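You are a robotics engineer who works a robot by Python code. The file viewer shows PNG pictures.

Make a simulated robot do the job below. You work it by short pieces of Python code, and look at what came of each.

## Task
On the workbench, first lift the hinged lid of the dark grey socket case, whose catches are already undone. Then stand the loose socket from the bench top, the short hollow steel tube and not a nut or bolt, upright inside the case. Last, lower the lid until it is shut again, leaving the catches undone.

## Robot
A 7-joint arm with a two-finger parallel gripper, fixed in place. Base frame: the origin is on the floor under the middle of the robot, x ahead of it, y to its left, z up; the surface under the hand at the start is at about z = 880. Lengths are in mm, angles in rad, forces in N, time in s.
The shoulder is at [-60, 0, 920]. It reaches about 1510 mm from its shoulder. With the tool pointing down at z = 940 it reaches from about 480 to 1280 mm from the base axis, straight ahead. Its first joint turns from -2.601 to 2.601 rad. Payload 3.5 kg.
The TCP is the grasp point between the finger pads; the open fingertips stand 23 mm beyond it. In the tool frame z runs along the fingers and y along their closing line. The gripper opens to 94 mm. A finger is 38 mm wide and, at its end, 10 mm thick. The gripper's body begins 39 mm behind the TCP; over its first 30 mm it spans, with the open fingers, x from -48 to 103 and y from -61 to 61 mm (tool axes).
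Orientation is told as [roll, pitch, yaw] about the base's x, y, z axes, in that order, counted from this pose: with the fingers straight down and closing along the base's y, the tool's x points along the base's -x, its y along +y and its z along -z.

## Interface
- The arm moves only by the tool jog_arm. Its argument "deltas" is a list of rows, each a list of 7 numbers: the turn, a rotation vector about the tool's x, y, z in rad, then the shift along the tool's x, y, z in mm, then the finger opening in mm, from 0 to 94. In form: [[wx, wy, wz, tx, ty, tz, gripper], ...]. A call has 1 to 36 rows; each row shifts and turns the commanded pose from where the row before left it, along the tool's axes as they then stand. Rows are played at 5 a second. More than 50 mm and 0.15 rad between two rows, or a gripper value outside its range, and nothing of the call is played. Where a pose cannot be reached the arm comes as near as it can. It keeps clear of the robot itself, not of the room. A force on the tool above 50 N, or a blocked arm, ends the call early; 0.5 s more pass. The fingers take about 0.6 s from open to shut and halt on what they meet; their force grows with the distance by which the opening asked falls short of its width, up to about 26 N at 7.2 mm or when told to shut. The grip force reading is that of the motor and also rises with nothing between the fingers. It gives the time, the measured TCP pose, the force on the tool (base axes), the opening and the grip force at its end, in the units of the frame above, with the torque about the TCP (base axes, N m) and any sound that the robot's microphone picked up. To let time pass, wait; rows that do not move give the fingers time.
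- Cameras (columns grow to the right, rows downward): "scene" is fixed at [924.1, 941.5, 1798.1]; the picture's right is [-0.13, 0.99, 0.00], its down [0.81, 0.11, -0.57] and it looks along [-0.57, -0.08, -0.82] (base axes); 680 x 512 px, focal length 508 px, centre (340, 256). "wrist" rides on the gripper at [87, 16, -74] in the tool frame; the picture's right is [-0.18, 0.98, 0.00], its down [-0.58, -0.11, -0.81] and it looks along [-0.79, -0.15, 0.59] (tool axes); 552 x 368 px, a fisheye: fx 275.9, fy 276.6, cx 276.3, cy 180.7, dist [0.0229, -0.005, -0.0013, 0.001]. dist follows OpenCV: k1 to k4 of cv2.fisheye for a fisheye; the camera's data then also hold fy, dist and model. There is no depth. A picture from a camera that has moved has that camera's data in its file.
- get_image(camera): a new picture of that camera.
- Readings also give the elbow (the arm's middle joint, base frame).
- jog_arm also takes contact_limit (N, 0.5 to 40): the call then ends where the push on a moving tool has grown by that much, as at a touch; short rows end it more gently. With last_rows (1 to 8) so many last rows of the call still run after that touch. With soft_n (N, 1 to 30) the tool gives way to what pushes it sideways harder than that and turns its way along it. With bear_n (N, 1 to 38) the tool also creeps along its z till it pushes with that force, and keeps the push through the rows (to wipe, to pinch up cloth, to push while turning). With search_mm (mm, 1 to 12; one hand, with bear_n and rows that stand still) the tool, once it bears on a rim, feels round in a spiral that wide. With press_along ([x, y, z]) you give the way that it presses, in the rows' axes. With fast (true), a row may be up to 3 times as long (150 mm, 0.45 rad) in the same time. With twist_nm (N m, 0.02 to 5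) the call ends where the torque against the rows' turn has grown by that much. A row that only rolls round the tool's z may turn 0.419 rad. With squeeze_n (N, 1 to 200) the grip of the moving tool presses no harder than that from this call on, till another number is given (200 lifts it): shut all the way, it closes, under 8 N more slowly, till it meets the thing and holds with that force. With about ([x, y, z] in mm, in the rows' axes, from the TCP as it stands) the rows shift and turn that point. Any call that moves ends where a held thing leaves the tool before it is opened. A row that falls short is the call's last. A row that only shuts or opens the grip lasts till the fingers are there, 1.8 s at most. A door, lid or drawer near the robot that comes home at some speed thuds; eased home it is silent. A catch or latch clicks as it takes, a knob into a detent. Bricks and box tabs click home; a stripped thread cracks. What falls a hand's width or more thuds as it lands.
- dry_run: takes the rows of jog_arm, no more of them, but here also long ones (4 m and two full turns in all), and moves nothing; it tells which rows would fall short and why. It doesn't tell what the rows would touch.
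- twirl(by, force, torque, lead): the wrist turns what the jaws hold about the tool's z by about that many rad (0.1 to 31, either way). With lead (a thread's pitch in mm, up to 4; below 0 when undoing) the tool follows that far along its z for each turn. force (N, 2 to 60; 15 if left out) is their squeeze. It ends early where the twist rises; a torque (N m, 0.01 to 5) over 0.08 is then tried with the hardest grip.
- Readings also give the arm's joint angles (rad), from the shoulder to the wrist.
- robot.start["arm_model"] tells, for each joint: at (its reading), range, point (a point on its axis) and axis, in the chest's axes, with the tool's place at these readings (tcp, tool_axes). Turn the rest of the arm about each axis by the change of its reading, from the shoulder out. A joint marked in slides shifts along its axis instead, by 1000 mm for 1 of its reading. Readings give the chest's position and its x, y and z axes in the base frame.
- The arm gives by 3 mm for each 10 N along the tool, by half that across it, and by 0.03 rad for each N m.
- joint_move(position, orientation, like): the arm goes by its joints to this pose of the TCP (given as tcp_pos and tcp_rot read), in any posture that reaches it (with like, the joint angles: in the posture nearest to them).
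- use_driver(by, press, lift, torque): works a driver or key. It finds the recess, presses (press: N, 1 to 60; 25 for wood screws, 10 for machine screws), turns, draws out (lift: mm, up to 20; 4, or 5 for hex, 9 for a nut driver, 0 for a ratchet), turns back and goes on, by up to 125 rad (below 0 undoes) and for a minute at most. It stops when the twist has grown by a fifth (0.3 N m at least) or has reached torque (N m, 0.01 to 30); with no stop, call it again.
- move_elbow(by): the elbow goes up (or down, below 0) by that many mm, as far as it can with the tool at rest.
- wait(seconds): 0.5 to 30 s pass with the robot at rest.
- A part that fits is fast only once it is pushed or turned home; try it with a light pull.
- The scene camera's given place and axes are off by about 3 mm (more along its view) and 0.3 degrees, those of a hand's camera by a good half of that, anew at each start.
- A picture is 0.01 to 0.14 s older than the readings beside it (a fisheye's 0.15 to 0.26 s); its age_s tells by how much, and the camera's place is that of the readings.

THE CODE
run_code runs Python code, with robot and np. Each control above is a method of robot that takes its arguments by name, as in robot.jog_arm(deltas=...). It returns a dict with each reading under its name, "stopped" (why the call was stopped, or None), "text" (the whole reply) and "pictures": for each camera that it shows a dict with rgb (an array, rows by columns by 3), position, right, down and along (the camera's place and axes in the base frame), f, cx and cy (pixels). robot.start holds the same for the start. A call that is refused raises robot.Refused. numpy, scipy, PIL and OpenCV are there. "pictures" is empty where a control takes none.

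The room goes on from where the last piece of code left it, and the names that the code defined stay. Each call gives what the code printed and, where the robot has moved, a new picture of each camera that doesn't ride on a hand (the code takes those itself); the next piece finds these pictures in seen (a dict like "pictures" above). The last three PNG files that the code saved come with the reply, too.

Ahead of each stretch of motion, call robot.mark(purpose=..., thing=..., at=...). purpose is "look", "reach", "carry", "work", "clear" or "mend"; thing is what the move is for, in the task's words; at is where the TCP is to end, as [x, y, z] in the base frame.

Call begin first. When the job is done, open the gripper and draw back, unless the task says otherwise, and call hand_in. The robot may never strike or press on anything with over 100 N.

Request:
begin()

```text
The code runs in /workdir/runs/start0.
time: 0.0
tcp_pos: [36.9, 1097.5, 1243.3]
tcp_rot: [-0.002, 0.0, -0.001]
force: [0.3, 0.2, -0.3]
wrist_torque: [0.0, 0.02, 0.01]
gripper_width: 94.0
grasp_force: 0.1
joint angles: [-1.482, 1.995, 0.318, 0.349, 0.0, -1.993, 1.482]
elbow: [31.0, 1003.6, 1373.4]
chest position: [-61.1, 2.3, 918.6]
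chest axes: [[1.0, 0.0, 0.0007], [0.0, 1.0, -0.002], [-0.0007, 0.002, 1.0]]
at 0 s; pictures: scene
```

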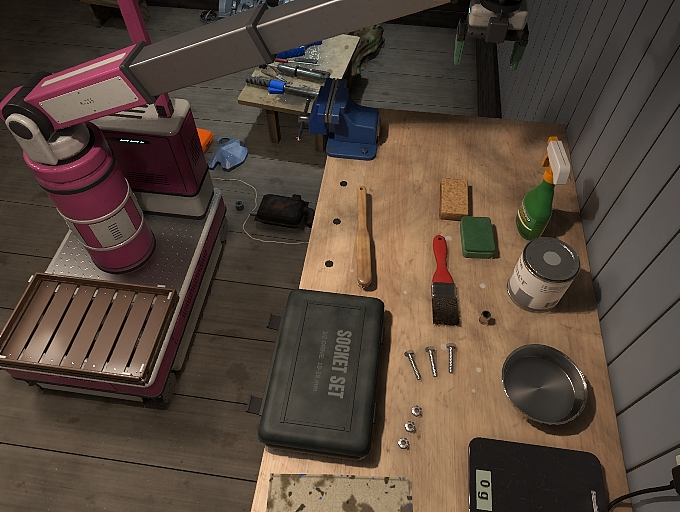

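```python
import cv2, numpy as np
from PIL import Image
print(robot.start.keys())
print(robot.start['text'])
print(robot.start['arm_model'])
s=robot.get_image(camera='scene'); w=robot.get_image(camera='wrist')
print(s['text']); print(w['text'])
S=s['pictures']['scene']; W=w['pictures']['wrist']
print({k:v for k,v in S.items() if k!='rgb'}); print({k:v for k,v in W.items() if k!='rgb'})
def crop(P,x0,y0,x1,y1,k,name,gam=1.0):
    a=P['rgb'][y0:y1,x0:x1]
    a=cv2.resize(a,None,fx=k,fy=k,interpolation=cv2.INTER_CUBIC)
    if gam!=1: a=(255*(a/255.)**gam).astype(np.uint8)
    Image.fromarray(a).save(name)
crop(S,230,270,450,480,5,'a.png',0.6)
crop(S,390,280,530,460,6,'b.png',0.8)
crop(W,0,0,552,368,2,'c.png')
```

```text
dict_keys(['stopped', 'text', 'time', 'tcp_pos', 'tcp_rot', 'force', 'wrist_torque', 'gripper_width', 'grasp_force', 'joint angles', 'elbow', 'chest position', 'chest axes', 'pictures', 'arm_model'])
time: 0.0
tcp_pos: [36.9, 1097.5, 1243.3]
tcp_rot: [-0.002, 0.0, -0.001]
force: [0.3, 0.2, -0.3]
wrist_torque: [0.0, 0.02, 0.01]
gripper_width: 94.0
grasp_force: 0.1
joint angles: [-1.482, 1.995, 0.318, 0.349, 0.0, -1.993, 1.482]
elbow: [31.0, 1003.6, 1373.4]
chest position: [-61.1, 2.3, 918.6]
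chest axes: [[1.0, 0.0, 0.0007], [0.0, 1.0, -0.002], [-0.0007, 0.002, 1.0]]
{'at': [-1.48126, 1.99509, 0.31713, 0.34941, 0.0, -1.99404, 1.48126], 'range': [[-2.56563, 2.56563], [0.66323, 2.40855], [0.0, 0.40143], [0.0, 0.40143], [-2.86234, 2.86234], [-2.00713, 2.00713], [-3.00197, 3.00197]], 'point': [[0.5, -1.6, -129.1], [0.6, -1.9, 0.9], [60.9, 666.6, 305.7], [91.1, 1001.6, 458.4], [91.1, 1001.6, 458.4], [99.3, 1092.3, 499.7], [99.2, 1092.5, 434.7]], 'axis': [[-0.0007, 0.002, -1.0], [0.996, -0.0894, -0.0008], [0.0818, 0.9069, 0.4134], [0.0818, 0.9069, 0.4134], [0.0818, 0.9069, 0.4134], [0.996, -0.0894, -0.0009], [-0.0006, 0.003, -1.0]], 'slides': [False, False, True, True, False, False, False], 'tcp': [99.2, 1092.8, 327.7], 'tool_axes': [[-1.0, 0.0, 0.0006], [0.0, 1.0, 0.003], [-0.0006, 0.003, -1.0]]}
taken
taken
{'position': array([ 924.1,  941.5, 1798.1]), 'right': array([-0.1341,  0.991 ,  0.    ]), 'down': array([ 0.8112,  0.1098, -0.5744]), 'along': array([-0.5692, -0.0771, -0.8186]), 'f': 508.0, 'cx': 340.0, 'cy': 256.0, 'age_s': 0.039}
{'position': array([ -49.6, 1113.7, 1315. ]), 'right': array([ 0.1851,  0.9827, -0.0015]), 'down': array([ 0.5794, -0.108 ,  0.8078]), 'along': array([ 0.7937, -0.1505, -0.5894]), 'f': 275.9, 'cx': 276.3, 'cy': 180.7, 'fy': 276.6, 'dist': array([ 0.0229, -0.005 , -0.0013,  0.001 ]), 'model': 'fisheye', 'age_s': 0.202}
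at 0 s; pictures: a.png, b.png, c.png
```

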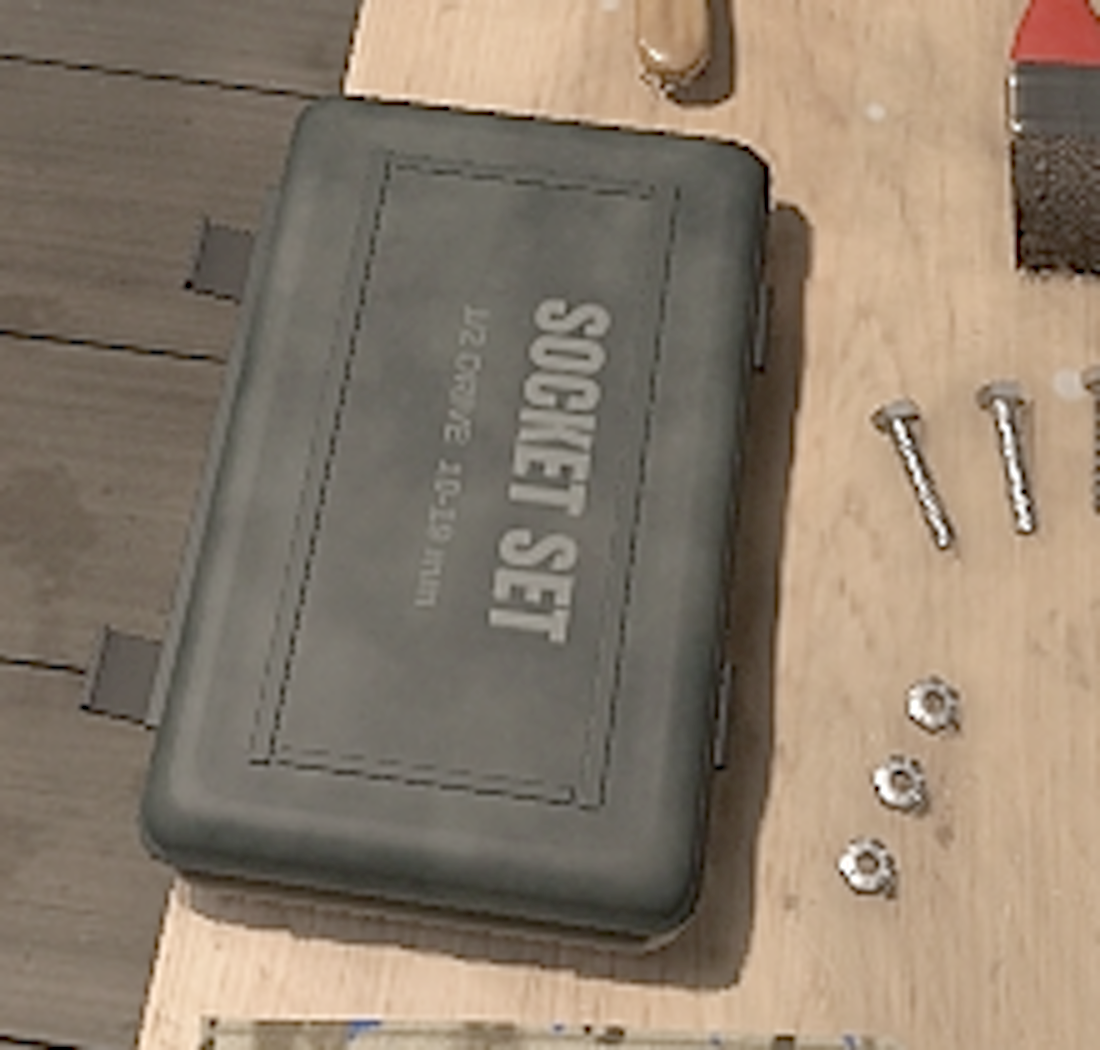

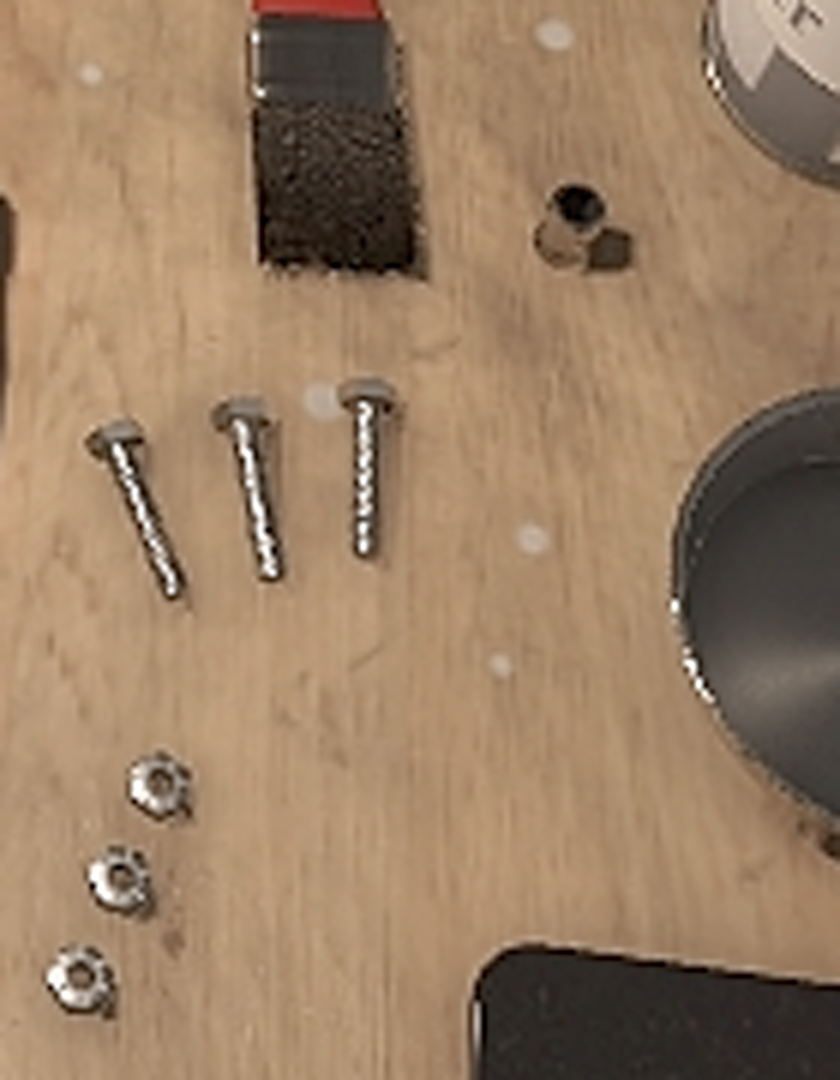

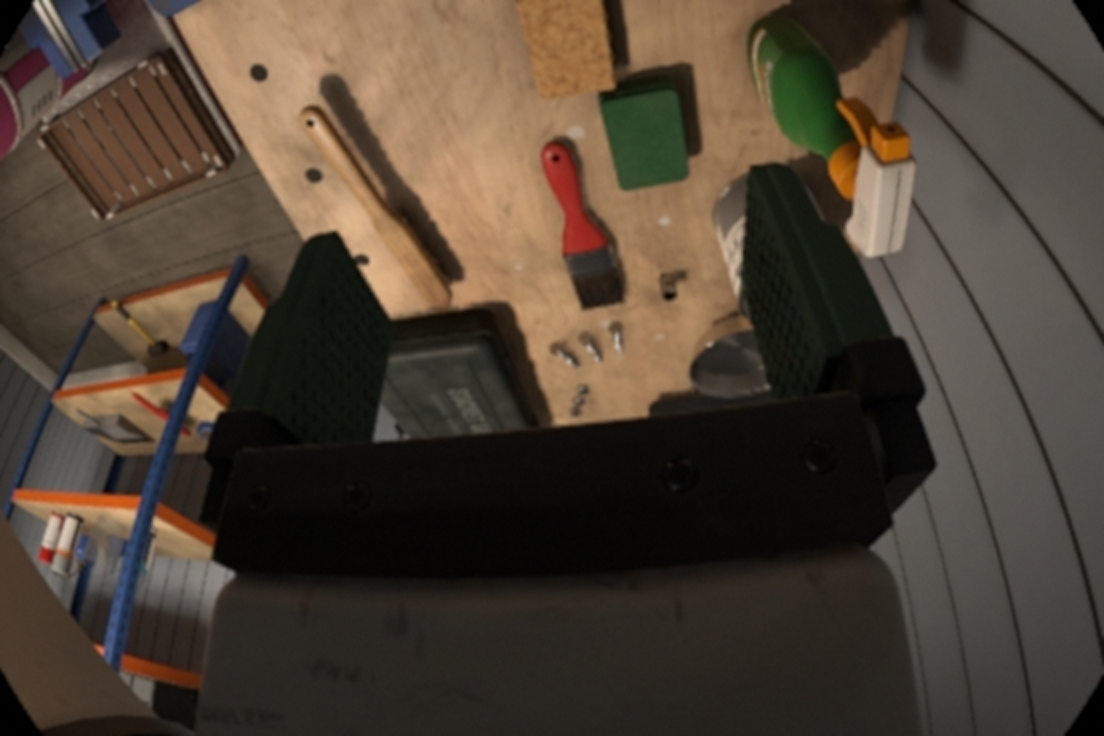

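```python
from scipy.spatial.transform import Rotation as Rot
np.set_printoptions(precision=3,suppress=True)
def ray(P,u,v):
    if P.get('model')=='fisheye':
        K=np.array([[P['f'],0,P['cx']],[0,P['fy'],P['cy']],[0,0,1]])
        xd=np.array([(u-P['cx'])/P['f'],(v-P['cy'])/P['fy']]); td=np.linalg.norm(xd); t=td; k=P['dist']
        for i in range(30): t=td/(1+k[0]*t**2+k[1]*t**4+k[2]*t**6+k[3]*t**8)
        d=np.array([*(xd/max(td,1e-9)*np.sin(t)),np.cos(t)])
    else: d=np.array([(u-P['cx'])/P['f'],(v-P['cy'])/P['f'],1])
    r=d[0]*P['right']+d[1]*P['down']+d[2]*P['along']
    return r/np.linalg.norm(r)
def onz(P,u,v,z):
    r=ray(P,u,v); return P['position']+r*(z-P['position'][2])/r[2]
def proj(P,X):
    d=np.array(X,float)-P['position']; x,y,z=d@P['right'],d@P['down'],d@P['along']
    if P.get('model')=='fisheye':
        r=np.hypot(x,y); t=np.arctan2(r,z); k=P['dist']; td=t*(1+k[0]*t**2+k[1]*t**4+k[2]*t**6+k[3]*t**8)
        return np.array([P['cx']+P['f']*td*x/r,P['cy']+P['fy']*td*y/r])
    return np.array([P['cx']+P['f']*x/z,P['cy']+P['f']*y/z])
def tri(obs):
    A=np.zeros((3,3));b=np.zeros(3)
    for P,u,v in obs:
        r=ray(P,u,v);M=np.eye(3)-np.outer(r,r);A+=M;b+=M@P['position']
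    X=np.linalg.solve(A,b)
    return X,[proj(P,X)-[u,v] for P,u,v in obs]
def cp(x0,y0,k,u,v): return (x0+(u+.5)/k-.5,y0+(v+.5)/k-.5)
print('socket top',tri([(S,*cp(390,280,6,577,205)),(W,*cp(0,0,2,670,295))]))
print('spot',tri([(S,*cp(390,280,6,554,35)),(W,*cp(0,0,2,664,220))]))
print('hole',tri([(S,343.5,183.5),(W,*cp(0,0,2,259,72))]))
print('hole',tri([(S,336.5,221.5),(W,*cp(0,0,2,314,175))]))
print('socket base',onz(S,*cp(390,280,6,563,243),880))
for z in (880,920,940,960):
  print(z)
  for n,(u,v) in dict(TL=(300,95),TR=(772,145),BR=(700,935),BL=(138,850),c1=(205,220),c1b=(187,290),c2=(105,628),c2b=(82,708),h1=(765,330),h2=(723,715)).items():
    print(n,onz(S,*cp(230,270,5,u,v),z))
def avg(cam,n=8):
    ps=[robot.get_image(camera=cam)['pictures'][cam] for i in range(n)]
    P=dict(ps[-1]); P['rgb']=np.mean([p['rgb'].astype(float) for p in ps],0).round().astype(np.uint8); return P
S=avg('scene');W=avg('wrist')
crop(W,170,130,300,230,8,'c.png',0.55)
crop(S,235,380,335,470,11,'a.png',0.5)
crop(S,420,0,560,90,7,'b.png',0.6)
```

```text
socket top (array([ 403.782, 1160.72 ,  905.72 ]), [array([-1.353, -0.111]), array([1.119, 0.103])])
spot (array([ 319.72 , 1161.259,  878.11 ]), [array([-1.379, -0.118]), array([1.329, 0.1  ])])
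hole (array([ 69.568, 833.1  , 881.783]), [array([-0.575, -0.451]), array([ 0.948, -0.113])])
hole (array([189.091, 832.219, 880.402]), [array([-0.697, -0.478]), array([ 0.929, -0.121])])
socket base [ 404.056 1164.597  880.   ]
880
TL [383.369 760.798 880.   ]
TR [380.942 960.505 880.   ]
BR [698.676 962.578 880.   ]
BL [696.712 763.515 880.   ]
c1 [447.35  733.685 880.   ]
c1b [479.526 733.263 880.   ]
c2 [619.96 733.22 880.  ]
c2b [650.213 731.917 880.   ]
h1 [466.026 964.951 880.   ]
h2 [621.505 963.137 880.   ]
920
TL [406.928 768.671 920.   ]
TR [404.607 959.677 920.   ]
BR [708.497 961.66  920.   ]
BL [706.619 771.269 920.   ]
c1 [468.121 742.739 920.   ]
c1b [498.896 742.335 920.   ]
c2 [633.211 742.295 920.   ]
c2b [662.146 741.048 920.   ]
h1 [485.984 963.929 920.   ]
h2 [634.688 962.194 920.   ]
940
TL [418.708 772.607 940.   ]
TR [416.439 959.263 940.   ]
BR [713.408 961.201 940.   ]
BL [711.572 775.146 940.   ]
c1 [478.507 747.266 940.   ]
c1b [508.58  746.872 940.   ]
c2 [639.836 746.832 940.   ]
c2b [668.112 745.614 940.   ]
h1 [495.962 963.418 940.   ]
h2 [641.28  961.723 940.   ]
960
TL [430.487 776.544 960.   ]
TR [428.271 958.849 960.   ]
BR [718.319 960.742 960.   ]
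BL [716.526 779.024 960.   ]
c1 [488.893 751.793 960.   ]
c1b [518.265 751.408 960.   ]
c2 [646.462 751.369 960.   ]
c2b [674.079 750.179 960.   ]
h1 [505.941 962.908 960.   ]
h2 [647.872 961.251 960.   ]
at 0 s; pictures: c.png, a.png, b.png
```

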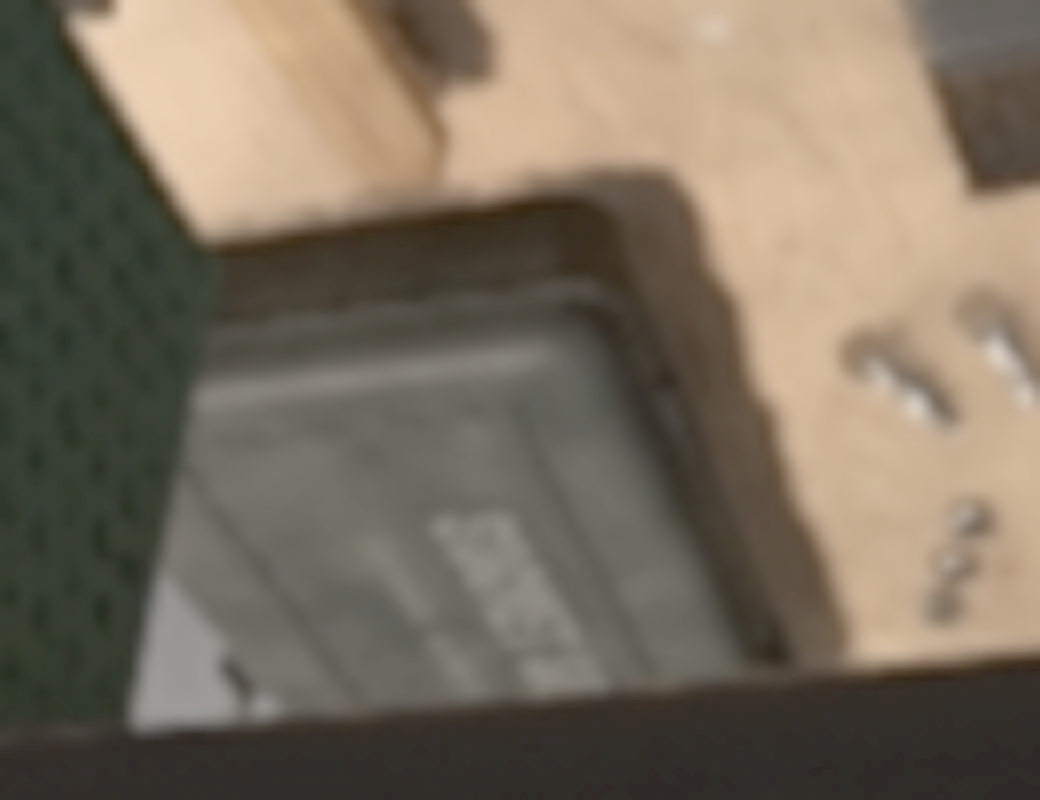

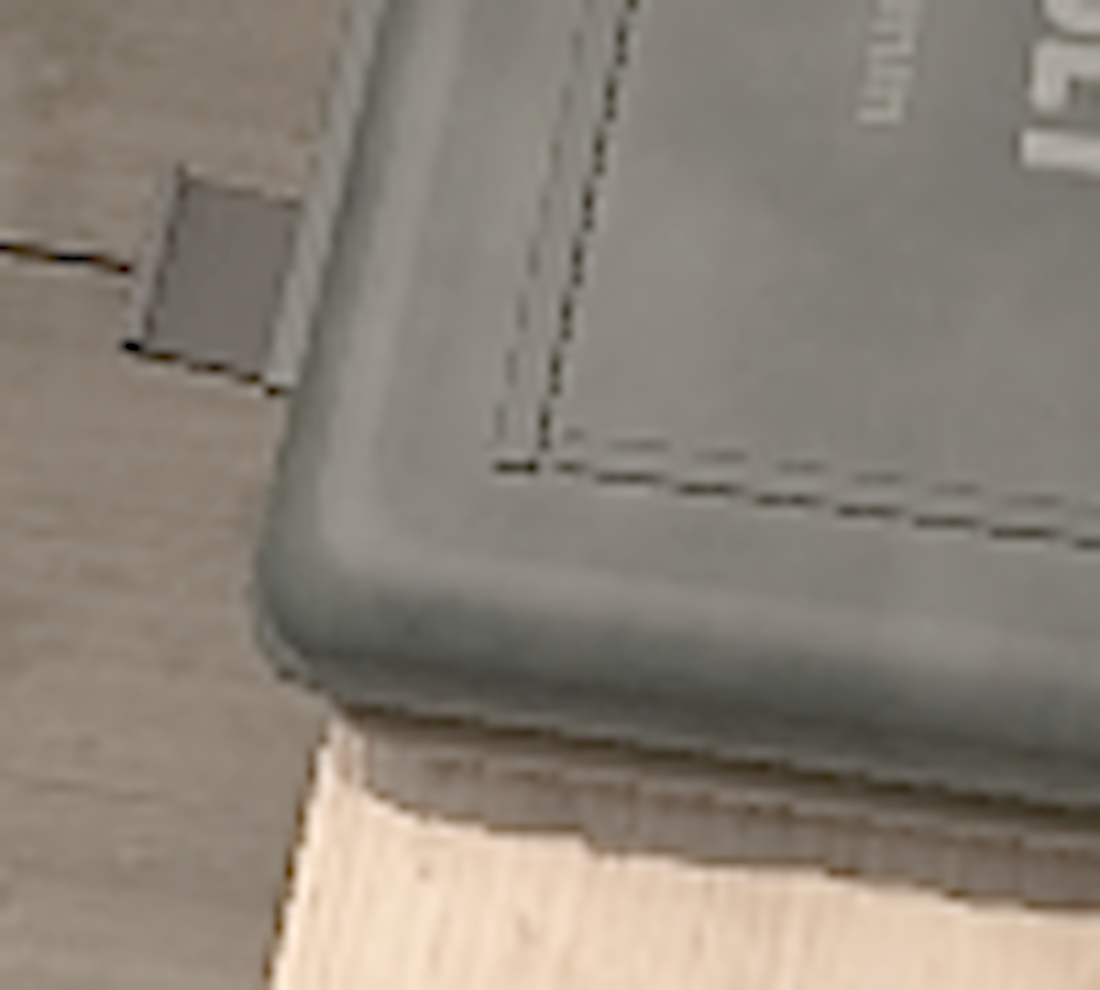

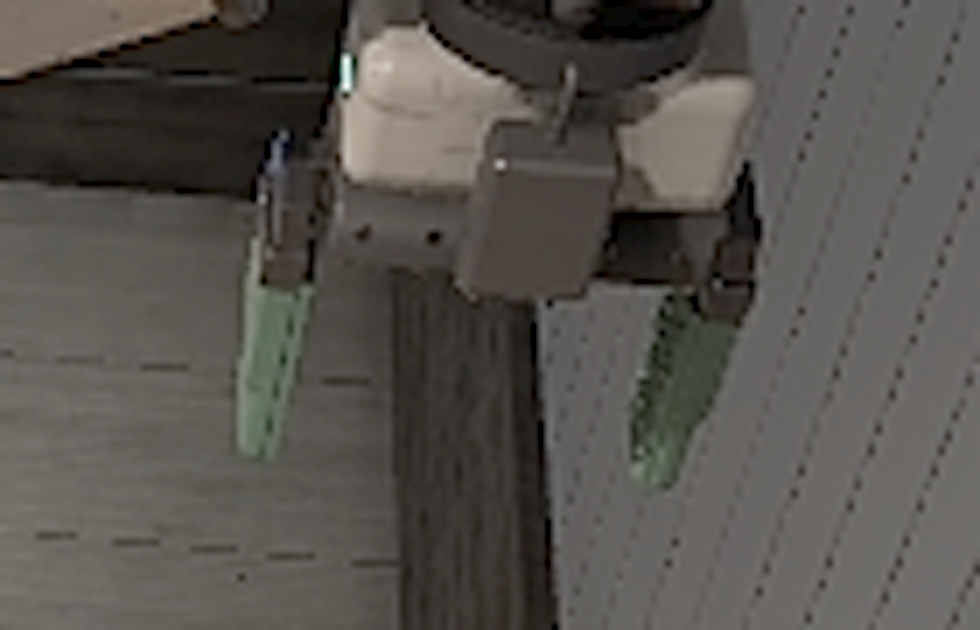

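```python
print('S top',tri([(S,*cp(230,270,5,610,305)),(W,*cp(170,130,8,512,512))]))
print('S bot',tri([(S,*cp(230,270,5,540,298)),(W,*cp(170,130,8,432,520))]))
print('frame',tri([(S,*cp(230,270,5,680,185)),(W,*cp(170,130,8,512,395))]))
print('hinge',tri([(S,*cp(230,270,5,768,295)),(W,*cp(170,130,8,665,385))]))
for uv in [(230,245),(400,222),(570,198),(612,225)]: print('base',onz(W,*cp(170,130,8,*uv),880))
for z in (915,925,935):
  for uv in [(230,322),(400,302),(570,280),(625,305)]: print('seam',onz(W,*cp(170,130,8,*uv),z))
for uv in [(360,10),(345,90),(172,890),(140,1030)]: print('bench edge',onz(S,*cp(230,270,5,*uv),880))
def rect(P,z,xr,yr,k,name,gam=.6,grid=20):
    xs=np.arange(xr[0],xr[1],1/k); ys=np.arange(yr[0],yr[1],1/k)
    Y,X=np.meshgrid(ys,xs); D=np.stack([X,Y,np.full_like(X,z)],-1)-P['position']
    x,y,zz=D@P['right'],D@P['down'],D@P['along']
    if P.get('model')=='fisheye':
        r=np.hypot(x,y); t=np.arctan2(r,zz); kk=P['dist']; td=t*(1+kk[0]*t**2+kk[1]*t**4+kk[2]*t**6+kk[3]*t**8)
        u=P['cx']+P['f']*td*x/r; v=P['cy']+P['fy']*td*y/r
    else: u=P['cx']+P['f']*x/zz; v=P['cy']+P['f']*y/zz
    a=cv2.remap(P['rgb'],u.astype(np.float32),v.astype(np.float32),cv2.INTER_CUBIC)
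    a=(255*(a/255.)**gam).astype(np.uint8)
    for xx in range(int(np.ceil(xr[0]/grid)*grid),xr[1],grid):
        r=int((xx-xr[0])*k); cv2.line(a,(0,r),(12,r),(255,255,0),1); cv2.putText(a,str(xx),(14,r+4),0,.4,(255,255,0),1)
    for yy in range(int(np.ceil(yr[0]/grid)*grid),yr[1],grid):
        c=int((yy-yr[0])*k); cv2.line(a,(c,0),(c,12),(255,255,0),1); cv2.putText(a,str(yy),(c-12,24),0,.4,(255,255,0),1)
    Image.fromarray(a).save(name)
rect(S,935,(390,740),(720,1000),3,'a.png',.5)
crop(S,250,280,320,370,11,'b.png',0.5)
```

```text
S top (array([492.017, 903.722, 937.984]), [array([-0.669, -0.289]), array([ 0.492, -0.045])])
S bot (array([492.352, 877.061, 937.652]), [array([-0.771, -0.367]), array([ 0.579, -0.064])])
frame (array([435.818, 923.061, 936.023]), [array([-1.255, -0.546]), array([ 1.079, -0.089])])
hinge (array([467.345, 960.665, 914.526]), [array([-1.681, -0.622]), array([ 1.36 , -0.063])])
base [415.685 827.724 880.   ]
base [416.335 884.807 880.   ]
base [416.118 939.195 880.   ]
base [430.41  948.268 880.   ]
seam [411.547 836.244 915.   ]
seam [412.699 890.945 915.   ]
seam [412.665 943.21  915.   ]
seam [426.688 955.764 915.   ]
seam [400.019 843.181 925.   ]
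seam [401.142 896.514 925.   ]
seam [401.109 947.472 925.   ]
seam [414.781 959.712 925.   ]
seam [388.49  850.117 935.   ]
seam [389.584 902.083 935.   ]
seam [389.552 951.734 935.   ]
seam [402.874 963.661 935.   ]
bench edge [337.658 778.311 880.   ]
bench edge [378.385 779.194 880.   ]
bench edge [708.436 778.368 880.   ]
bench edge [754.765 777.673 880.   ]
at 0 s; pictures: a.png, b.png
```

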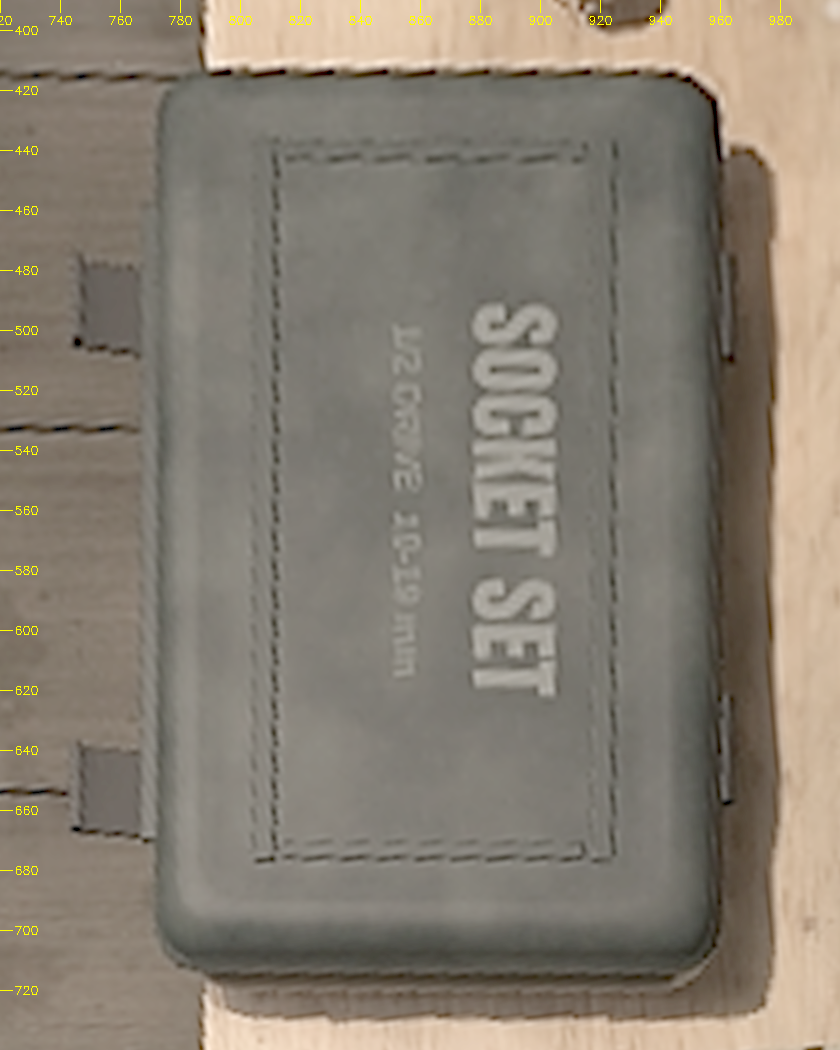

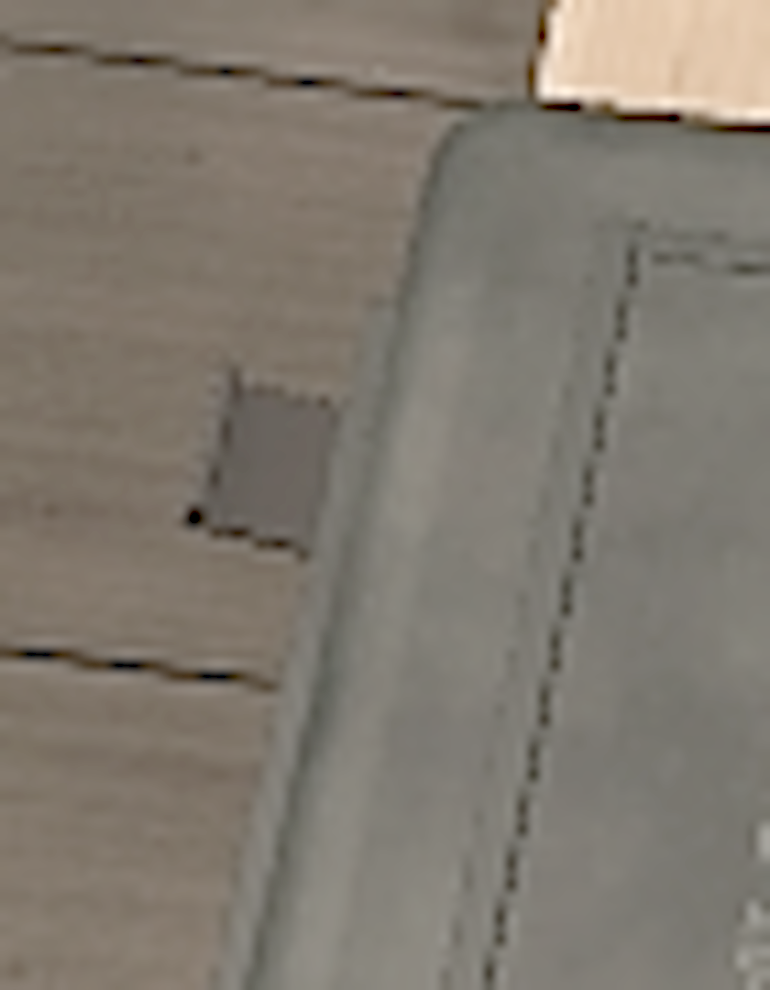

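```python
R0=np.diag([-1.,1,-1])
def Rof(rpy): return Rot.from_euler('xyz',rpy).as_matrix()@R0
def rpy_of(R): return Rot.from_matrix(R@R0.T).as_euler('xyz')
def Rphi(deg): return Rof([np.radians(90-deg),0,0])
last=robot.start
def pose(r=None):
    r=r or last; return np.array(r['tcp_pos'],float),Rof(r['tcp_rot'])
def rows_from(p,R,way):
    out=[]
    for q,Q,g in way:
        w=Rot.from_matrix(R.T@Q).as_rotvec(); t=R.T@(np.array(q)-p)
        out.append([*map(float,w),*map(float,t),float(g)]); p,R=np.array(q,float),Q
    return out
def slerp(Ra,Rb,s): return Ra@Rot.from_rotvec(s*Rot.from_matrix(Ra.T@Rb).as_rotvec()).as_matrix()
def bez(P,s):
    P=[np.array(p,float) for p in P]
    while len(P)>1: P=[a*(1-s)+b*s for a,b in zip(P,P[1:])]
    return P[0]
def ease(n,a=.25,b=.25):
    t=(np.arange(n)+.5)/n; v=np.minimum(1,np.minimum(t/a if a else 1,(1-t)/b if b else 1)); return np.cumsum(v)/v.sum()
def arclen(P):
    ss=np.linspace(0,1,400); pts=np.array([bez(P,s) for s in ss]); L=np.r_[0,np.cumsum(np.linalg.norm(np.diff(pts,axis=0),axis=1))]
    return (lambda u: bez(P,np.interp(u*L[-1],L,ss))),L[-1]
def stat(rows):
    a=np.array(rows); print(len(a),'rows; max turn',np.linalg.norm(a[:,:3],axis=1).max(),'max shift',np.linalg.norm(a[:,3:6],axis=1).max())
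p,R=pose()
goal=np.array([557,690,950.])
f,L=arclen([p,(420,760,1100),goal])
way=[(f(s),slerp(R,Rphi(20),s),94-54*s) for s in ease(22)]
rows=rows_from(p,R,way); stat(rows)
print(robot.dry_run(deltas=rows)['text'])
# later poses: reach check
H=np.array([961,915.])
ww=[(goal,Rphi(20),40)]
for th,ph in [(0,20),(30,35),(60,58),(90,80),(105,90),(120,100)]:
    t=np.radians(th); q=H+200*np.array([-np.cos(t),np.sin(t)])+15*np.array([np.sin(t),np.cos(t)])
    ww.append(([557,*q],Rphi(ph),40))
print(robot.dry_run(deltas=rows_from(p,R,ww))['text'])
```

```text
22 rows; max turn 0.07396175362316378 max shift 44.10674816816038
every row is in reach
every row is in reach
at 0 s; pictures: scene
```

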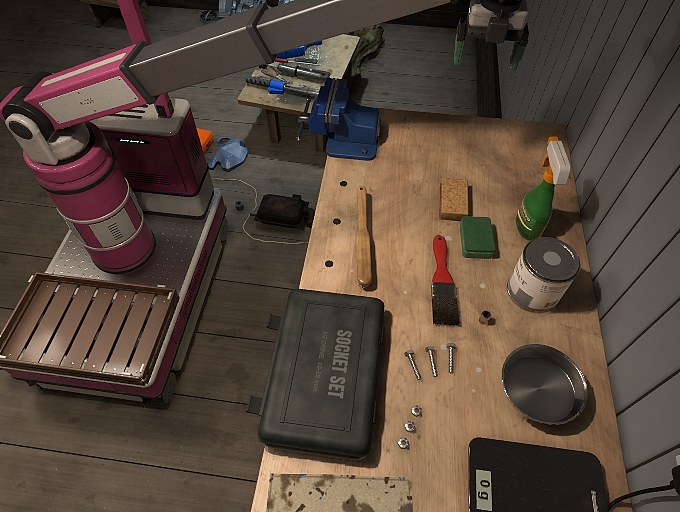

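```python
robot.mark(purpose='reach',thing='lid of the socket case',at=[557,752,925])
last=robot.jog_arm(deltas=rows); print(last['text'])
W1=avg('wrist'); S1=avg('scene')
crop(W1,0,0,552,368,2,'a.png',0.6)
crop(W1,150,0,400,200,5,'b.png',0.5)
```

```text
time: 5.5
tcp_pos: [557.7, 691.1, 949.1]
tcp_rot: [1.218, -0.002, 0.001]
force: [0.3, -0.8, 0.6]
wrist_torque: [-0.01, 0.0, -0.01]
gripper_width: 40.2
grasp_force: 0.1
joint angles: [-0.707, 1.681, 0.126, 0.152, 1.051, -0.967, 0.407]
elbow: [481.0, 462.8, 1000.4]
joints allow a turn about the tool's z of: [2.618, -3.316]
chest position: [-60.2, 0.7, 919.5]
chest axes: [[1.0, 0.0, 0.0003], [0.0, 1.0, -0.0011], [-0.0003, 0.0011, 1.0]]
at 5 s; pictures: scene, a.png, b.png
```

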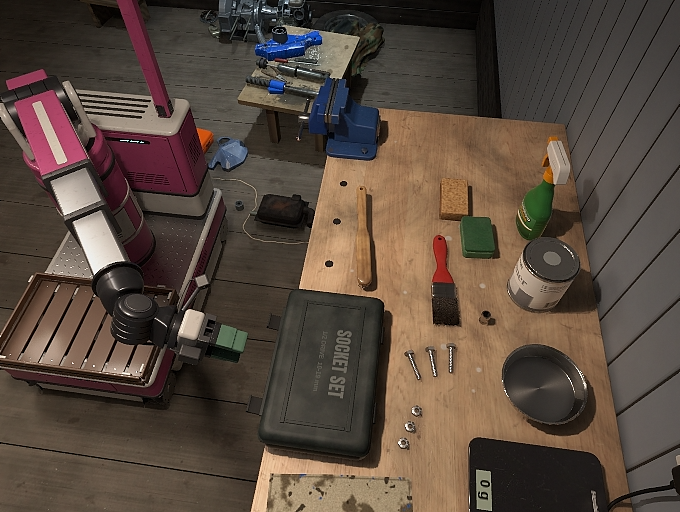

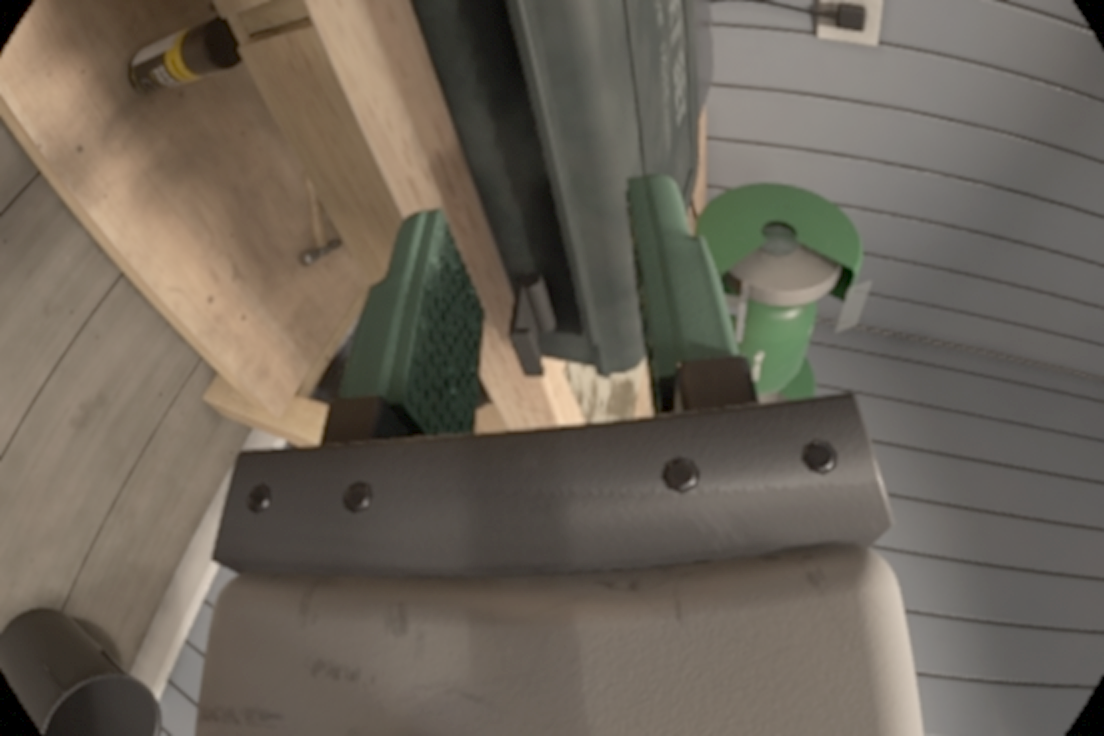

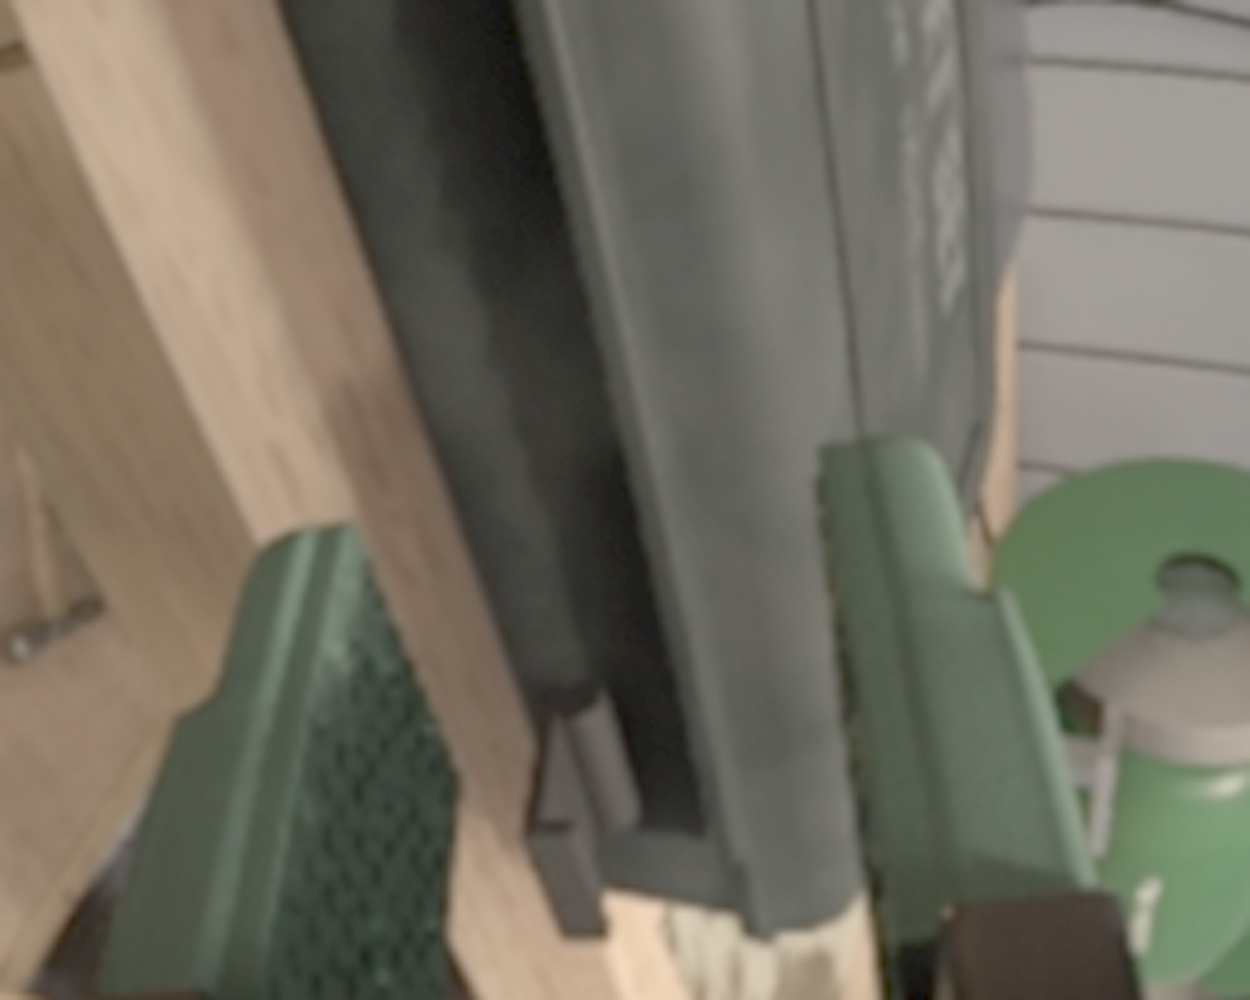

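```python
def ony(P,u,v,y):
    r=ray(P,u,v); return P['position']+r*(y-P['position'][1])/r[1]
def onx(P,u,v,x):
    r=ray(P,u,v); return P['position']+r*(x-P['position'][0])/r[0]
for z in (915,920,925):
    print('lip edge scene',onz(S,*cp(235,380,11,270,375),z),onz(S,*cp(235,380,11,340,20),z),onz(S,*cp(250,280,11,372,305),z))
for y in (762,766):
  for n,uv in dict(top1=(548,10),top2=(652,450),top3=(738,850),bot1=(518,10),bot2=(625,450),bot3=(700,820)).items():
    print(n,ony(W1,*cp(150,0,5,*uv),y))
for uv in [(280,10),(440,450)]: print('case bottom',ony(W1,*cp(150,0,5,*uv),776))
print('lip corner',tri([(S,*cp(235,380,11,268,380)),(W1,*cp(150,0,5,742,865))]))
print('catch corner',tri([(S,*cp(235,380,11,125,345)),(W1,*cp(150,0,5,565,937))]))
print('catch corner2',tri([(S,*cp(235,380,11,170,165)),(W1,*cp(150,0,5,572,826))]))
print('T top',tri([(S,*cp(230,270,5,567,642)),(W1,*cp(150,0,5,960,300))]))
# finger check
p,R=pose()
for n,uv in dict(lo_in=(352,523),lo_out=(262,550),up_in=(820,445),up_out=(930,442)).items():
    X=onx(W1,*cp(150,0,5,*uv),p[0]-10); print(n,R.T@(X-p))
crop(S1,150,290,280,380,9,'a.png',.6)
for uv in [(247.5,332),(244,352)]: print(R.T@(onz(S1,*uv,p[2]-8+25)-p))
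```

```text
lip edge scene [661.767 763.554 915.   ] [602.865 761.794 915.   ] [448.209 763.683 915.   ]
lip edge scene [663.253 764.562 920.   ] [604.684 762.811 920.   ] [450.903 764.69  920.   ]
lip edge scene [664.738 765.569 925.   ] [606.503 763.829 925.   ] [453.598 765.696 925.   ]
top1 [514.462 762.    921.862]
top2 [575.102 762.    922.334]
top3 [660.572 762.    922.724]
bot1 [514.127 762.    918.358]
bot2 [575.381 762.    918.432]
bot3 [653.735 762.    916.649]
top1 [515.742 766.    919.846]
top2 [578.162 766.    920.332]
top3 [666.142 766.    920.734]
bot1 [515.396 766.    916.24 ]
bot2 [578.45  766.    916.316]
bot3 [659.104 766.    914.48 ]
case bottom [514.134 776.    877.697]
case bottom [587.833 776.    879.312]
lip corner (array([665.498, 763.928, 922.464]), [array([-0.69,  0.32]), array([ 0.27 , -1.349])])
catch corner (array([656.28 , 735.818, 900.835]), [array([-0.394,  0.14 ]), array([ 0.149, -0.786])])
catch corner2 (array([628.239, 738.083, 907.875]), [array([-0.106,  0.031]), array([ 0.057, -0.189])])
T top (array([626.875, 903.407, 937.818]), [array([-1.778,  2.256]), array([ 1.376, -3.979])])
lo_in [ 10.05  -26.183  32.198]
lo_out [ 10.072 -35.582  30.605]
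up_in [ 9.948 19.889 33.03 ]
up_out [ 9.925 30.14  31.47 ]
[23.005 25.891 20.984]
[-15.986  26.897  23.941]
at 5 s; pictures: a.png
```

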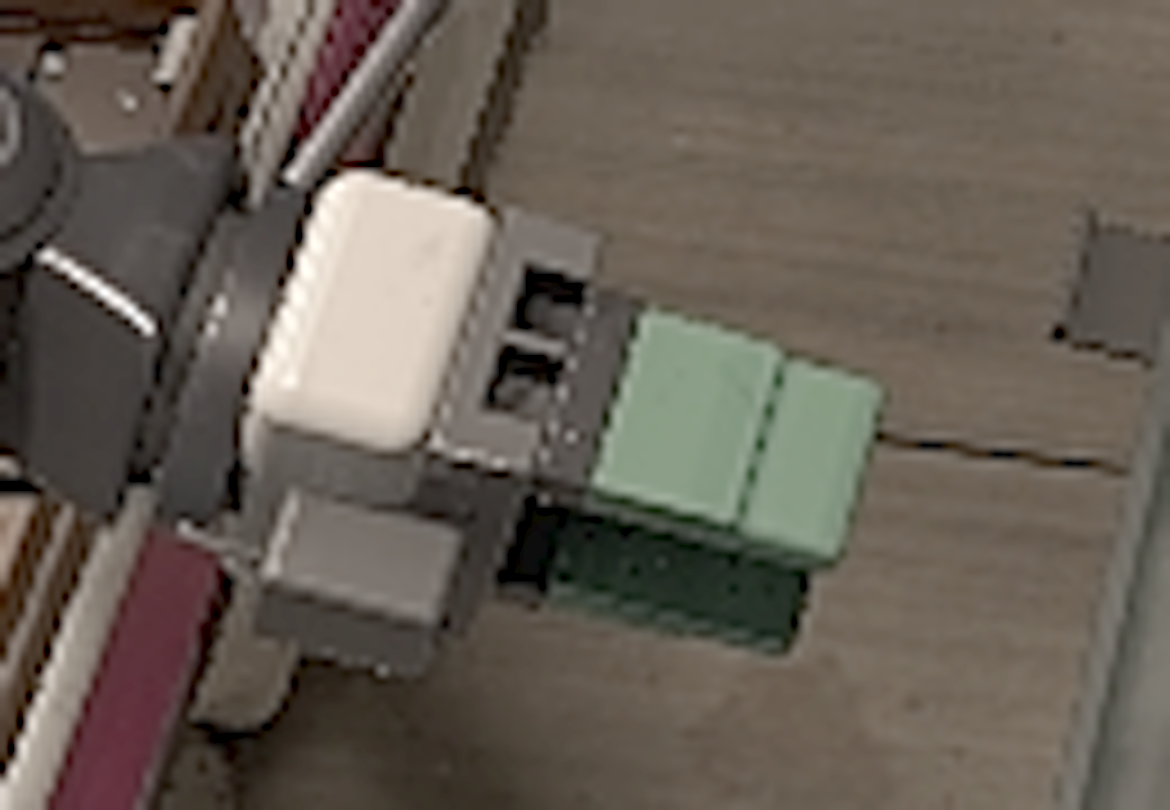

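```python
p,R=pose()
def tocrop(uv,x0,y0,k): return ((uv[0]-x0+.5)*k-.5,(uv[1]-y0+.5)*k-.5)
def overlay(P,x0,y0,x1,y1,k,name,lines,gam=.6):
    a=cv2.resize(P['rgb'][y0:y1,x0:x1],None,fx=k,fy=k,interpolation=cv2.INTER_CUBIC); a=(255*(a/255.)**gam).astype(np.uint8)
    for pts,col in lines:
        pts=np.array(pts,float); q=[]
        for A,B in zip(pts,pts[1:]):
            q+= [tocrop(proj(P,A+(B-A)*s),x0,y0,k) for s in np.linspace(0,1,12)]
        cv2.polylines(a,[np.round(q).astype(np.int32)],False,col,1,cv2.LINE_AA)
    Image.fromarray(a).save(name)
def fing(p,R,g):
    return [([p+R@np.array(v) for v in [(19,s*g/2,-30),(19,s*g/2,23),(-19,s*g/2,23),(-19,s*(g/2+10),23),(19,s*(g/2+10),23),(19,s*g/2,23)]],(255,0,0)) for s in (1,-1)]
case=[([(451,764,921),(664,764,921),(664,764,917),(451,764,917)],(255,255,0)),([(430,774,880),(690,774,880)],(0,255,255)),([(430,772,921),(690,772,921)],(255,0,255))]
overlay(S1,190,290,300,420,8,'a.png',fing(p,R,40.2)+case)
overlay(W1,150,0,400,200,5,'b.png',fing(p,R,40.2)+case,.5)
crop(W1,245,125,335,200,13,'c.png',.45)
```

```text
at 5 s; pictures: a.png, b.png, c.png
```

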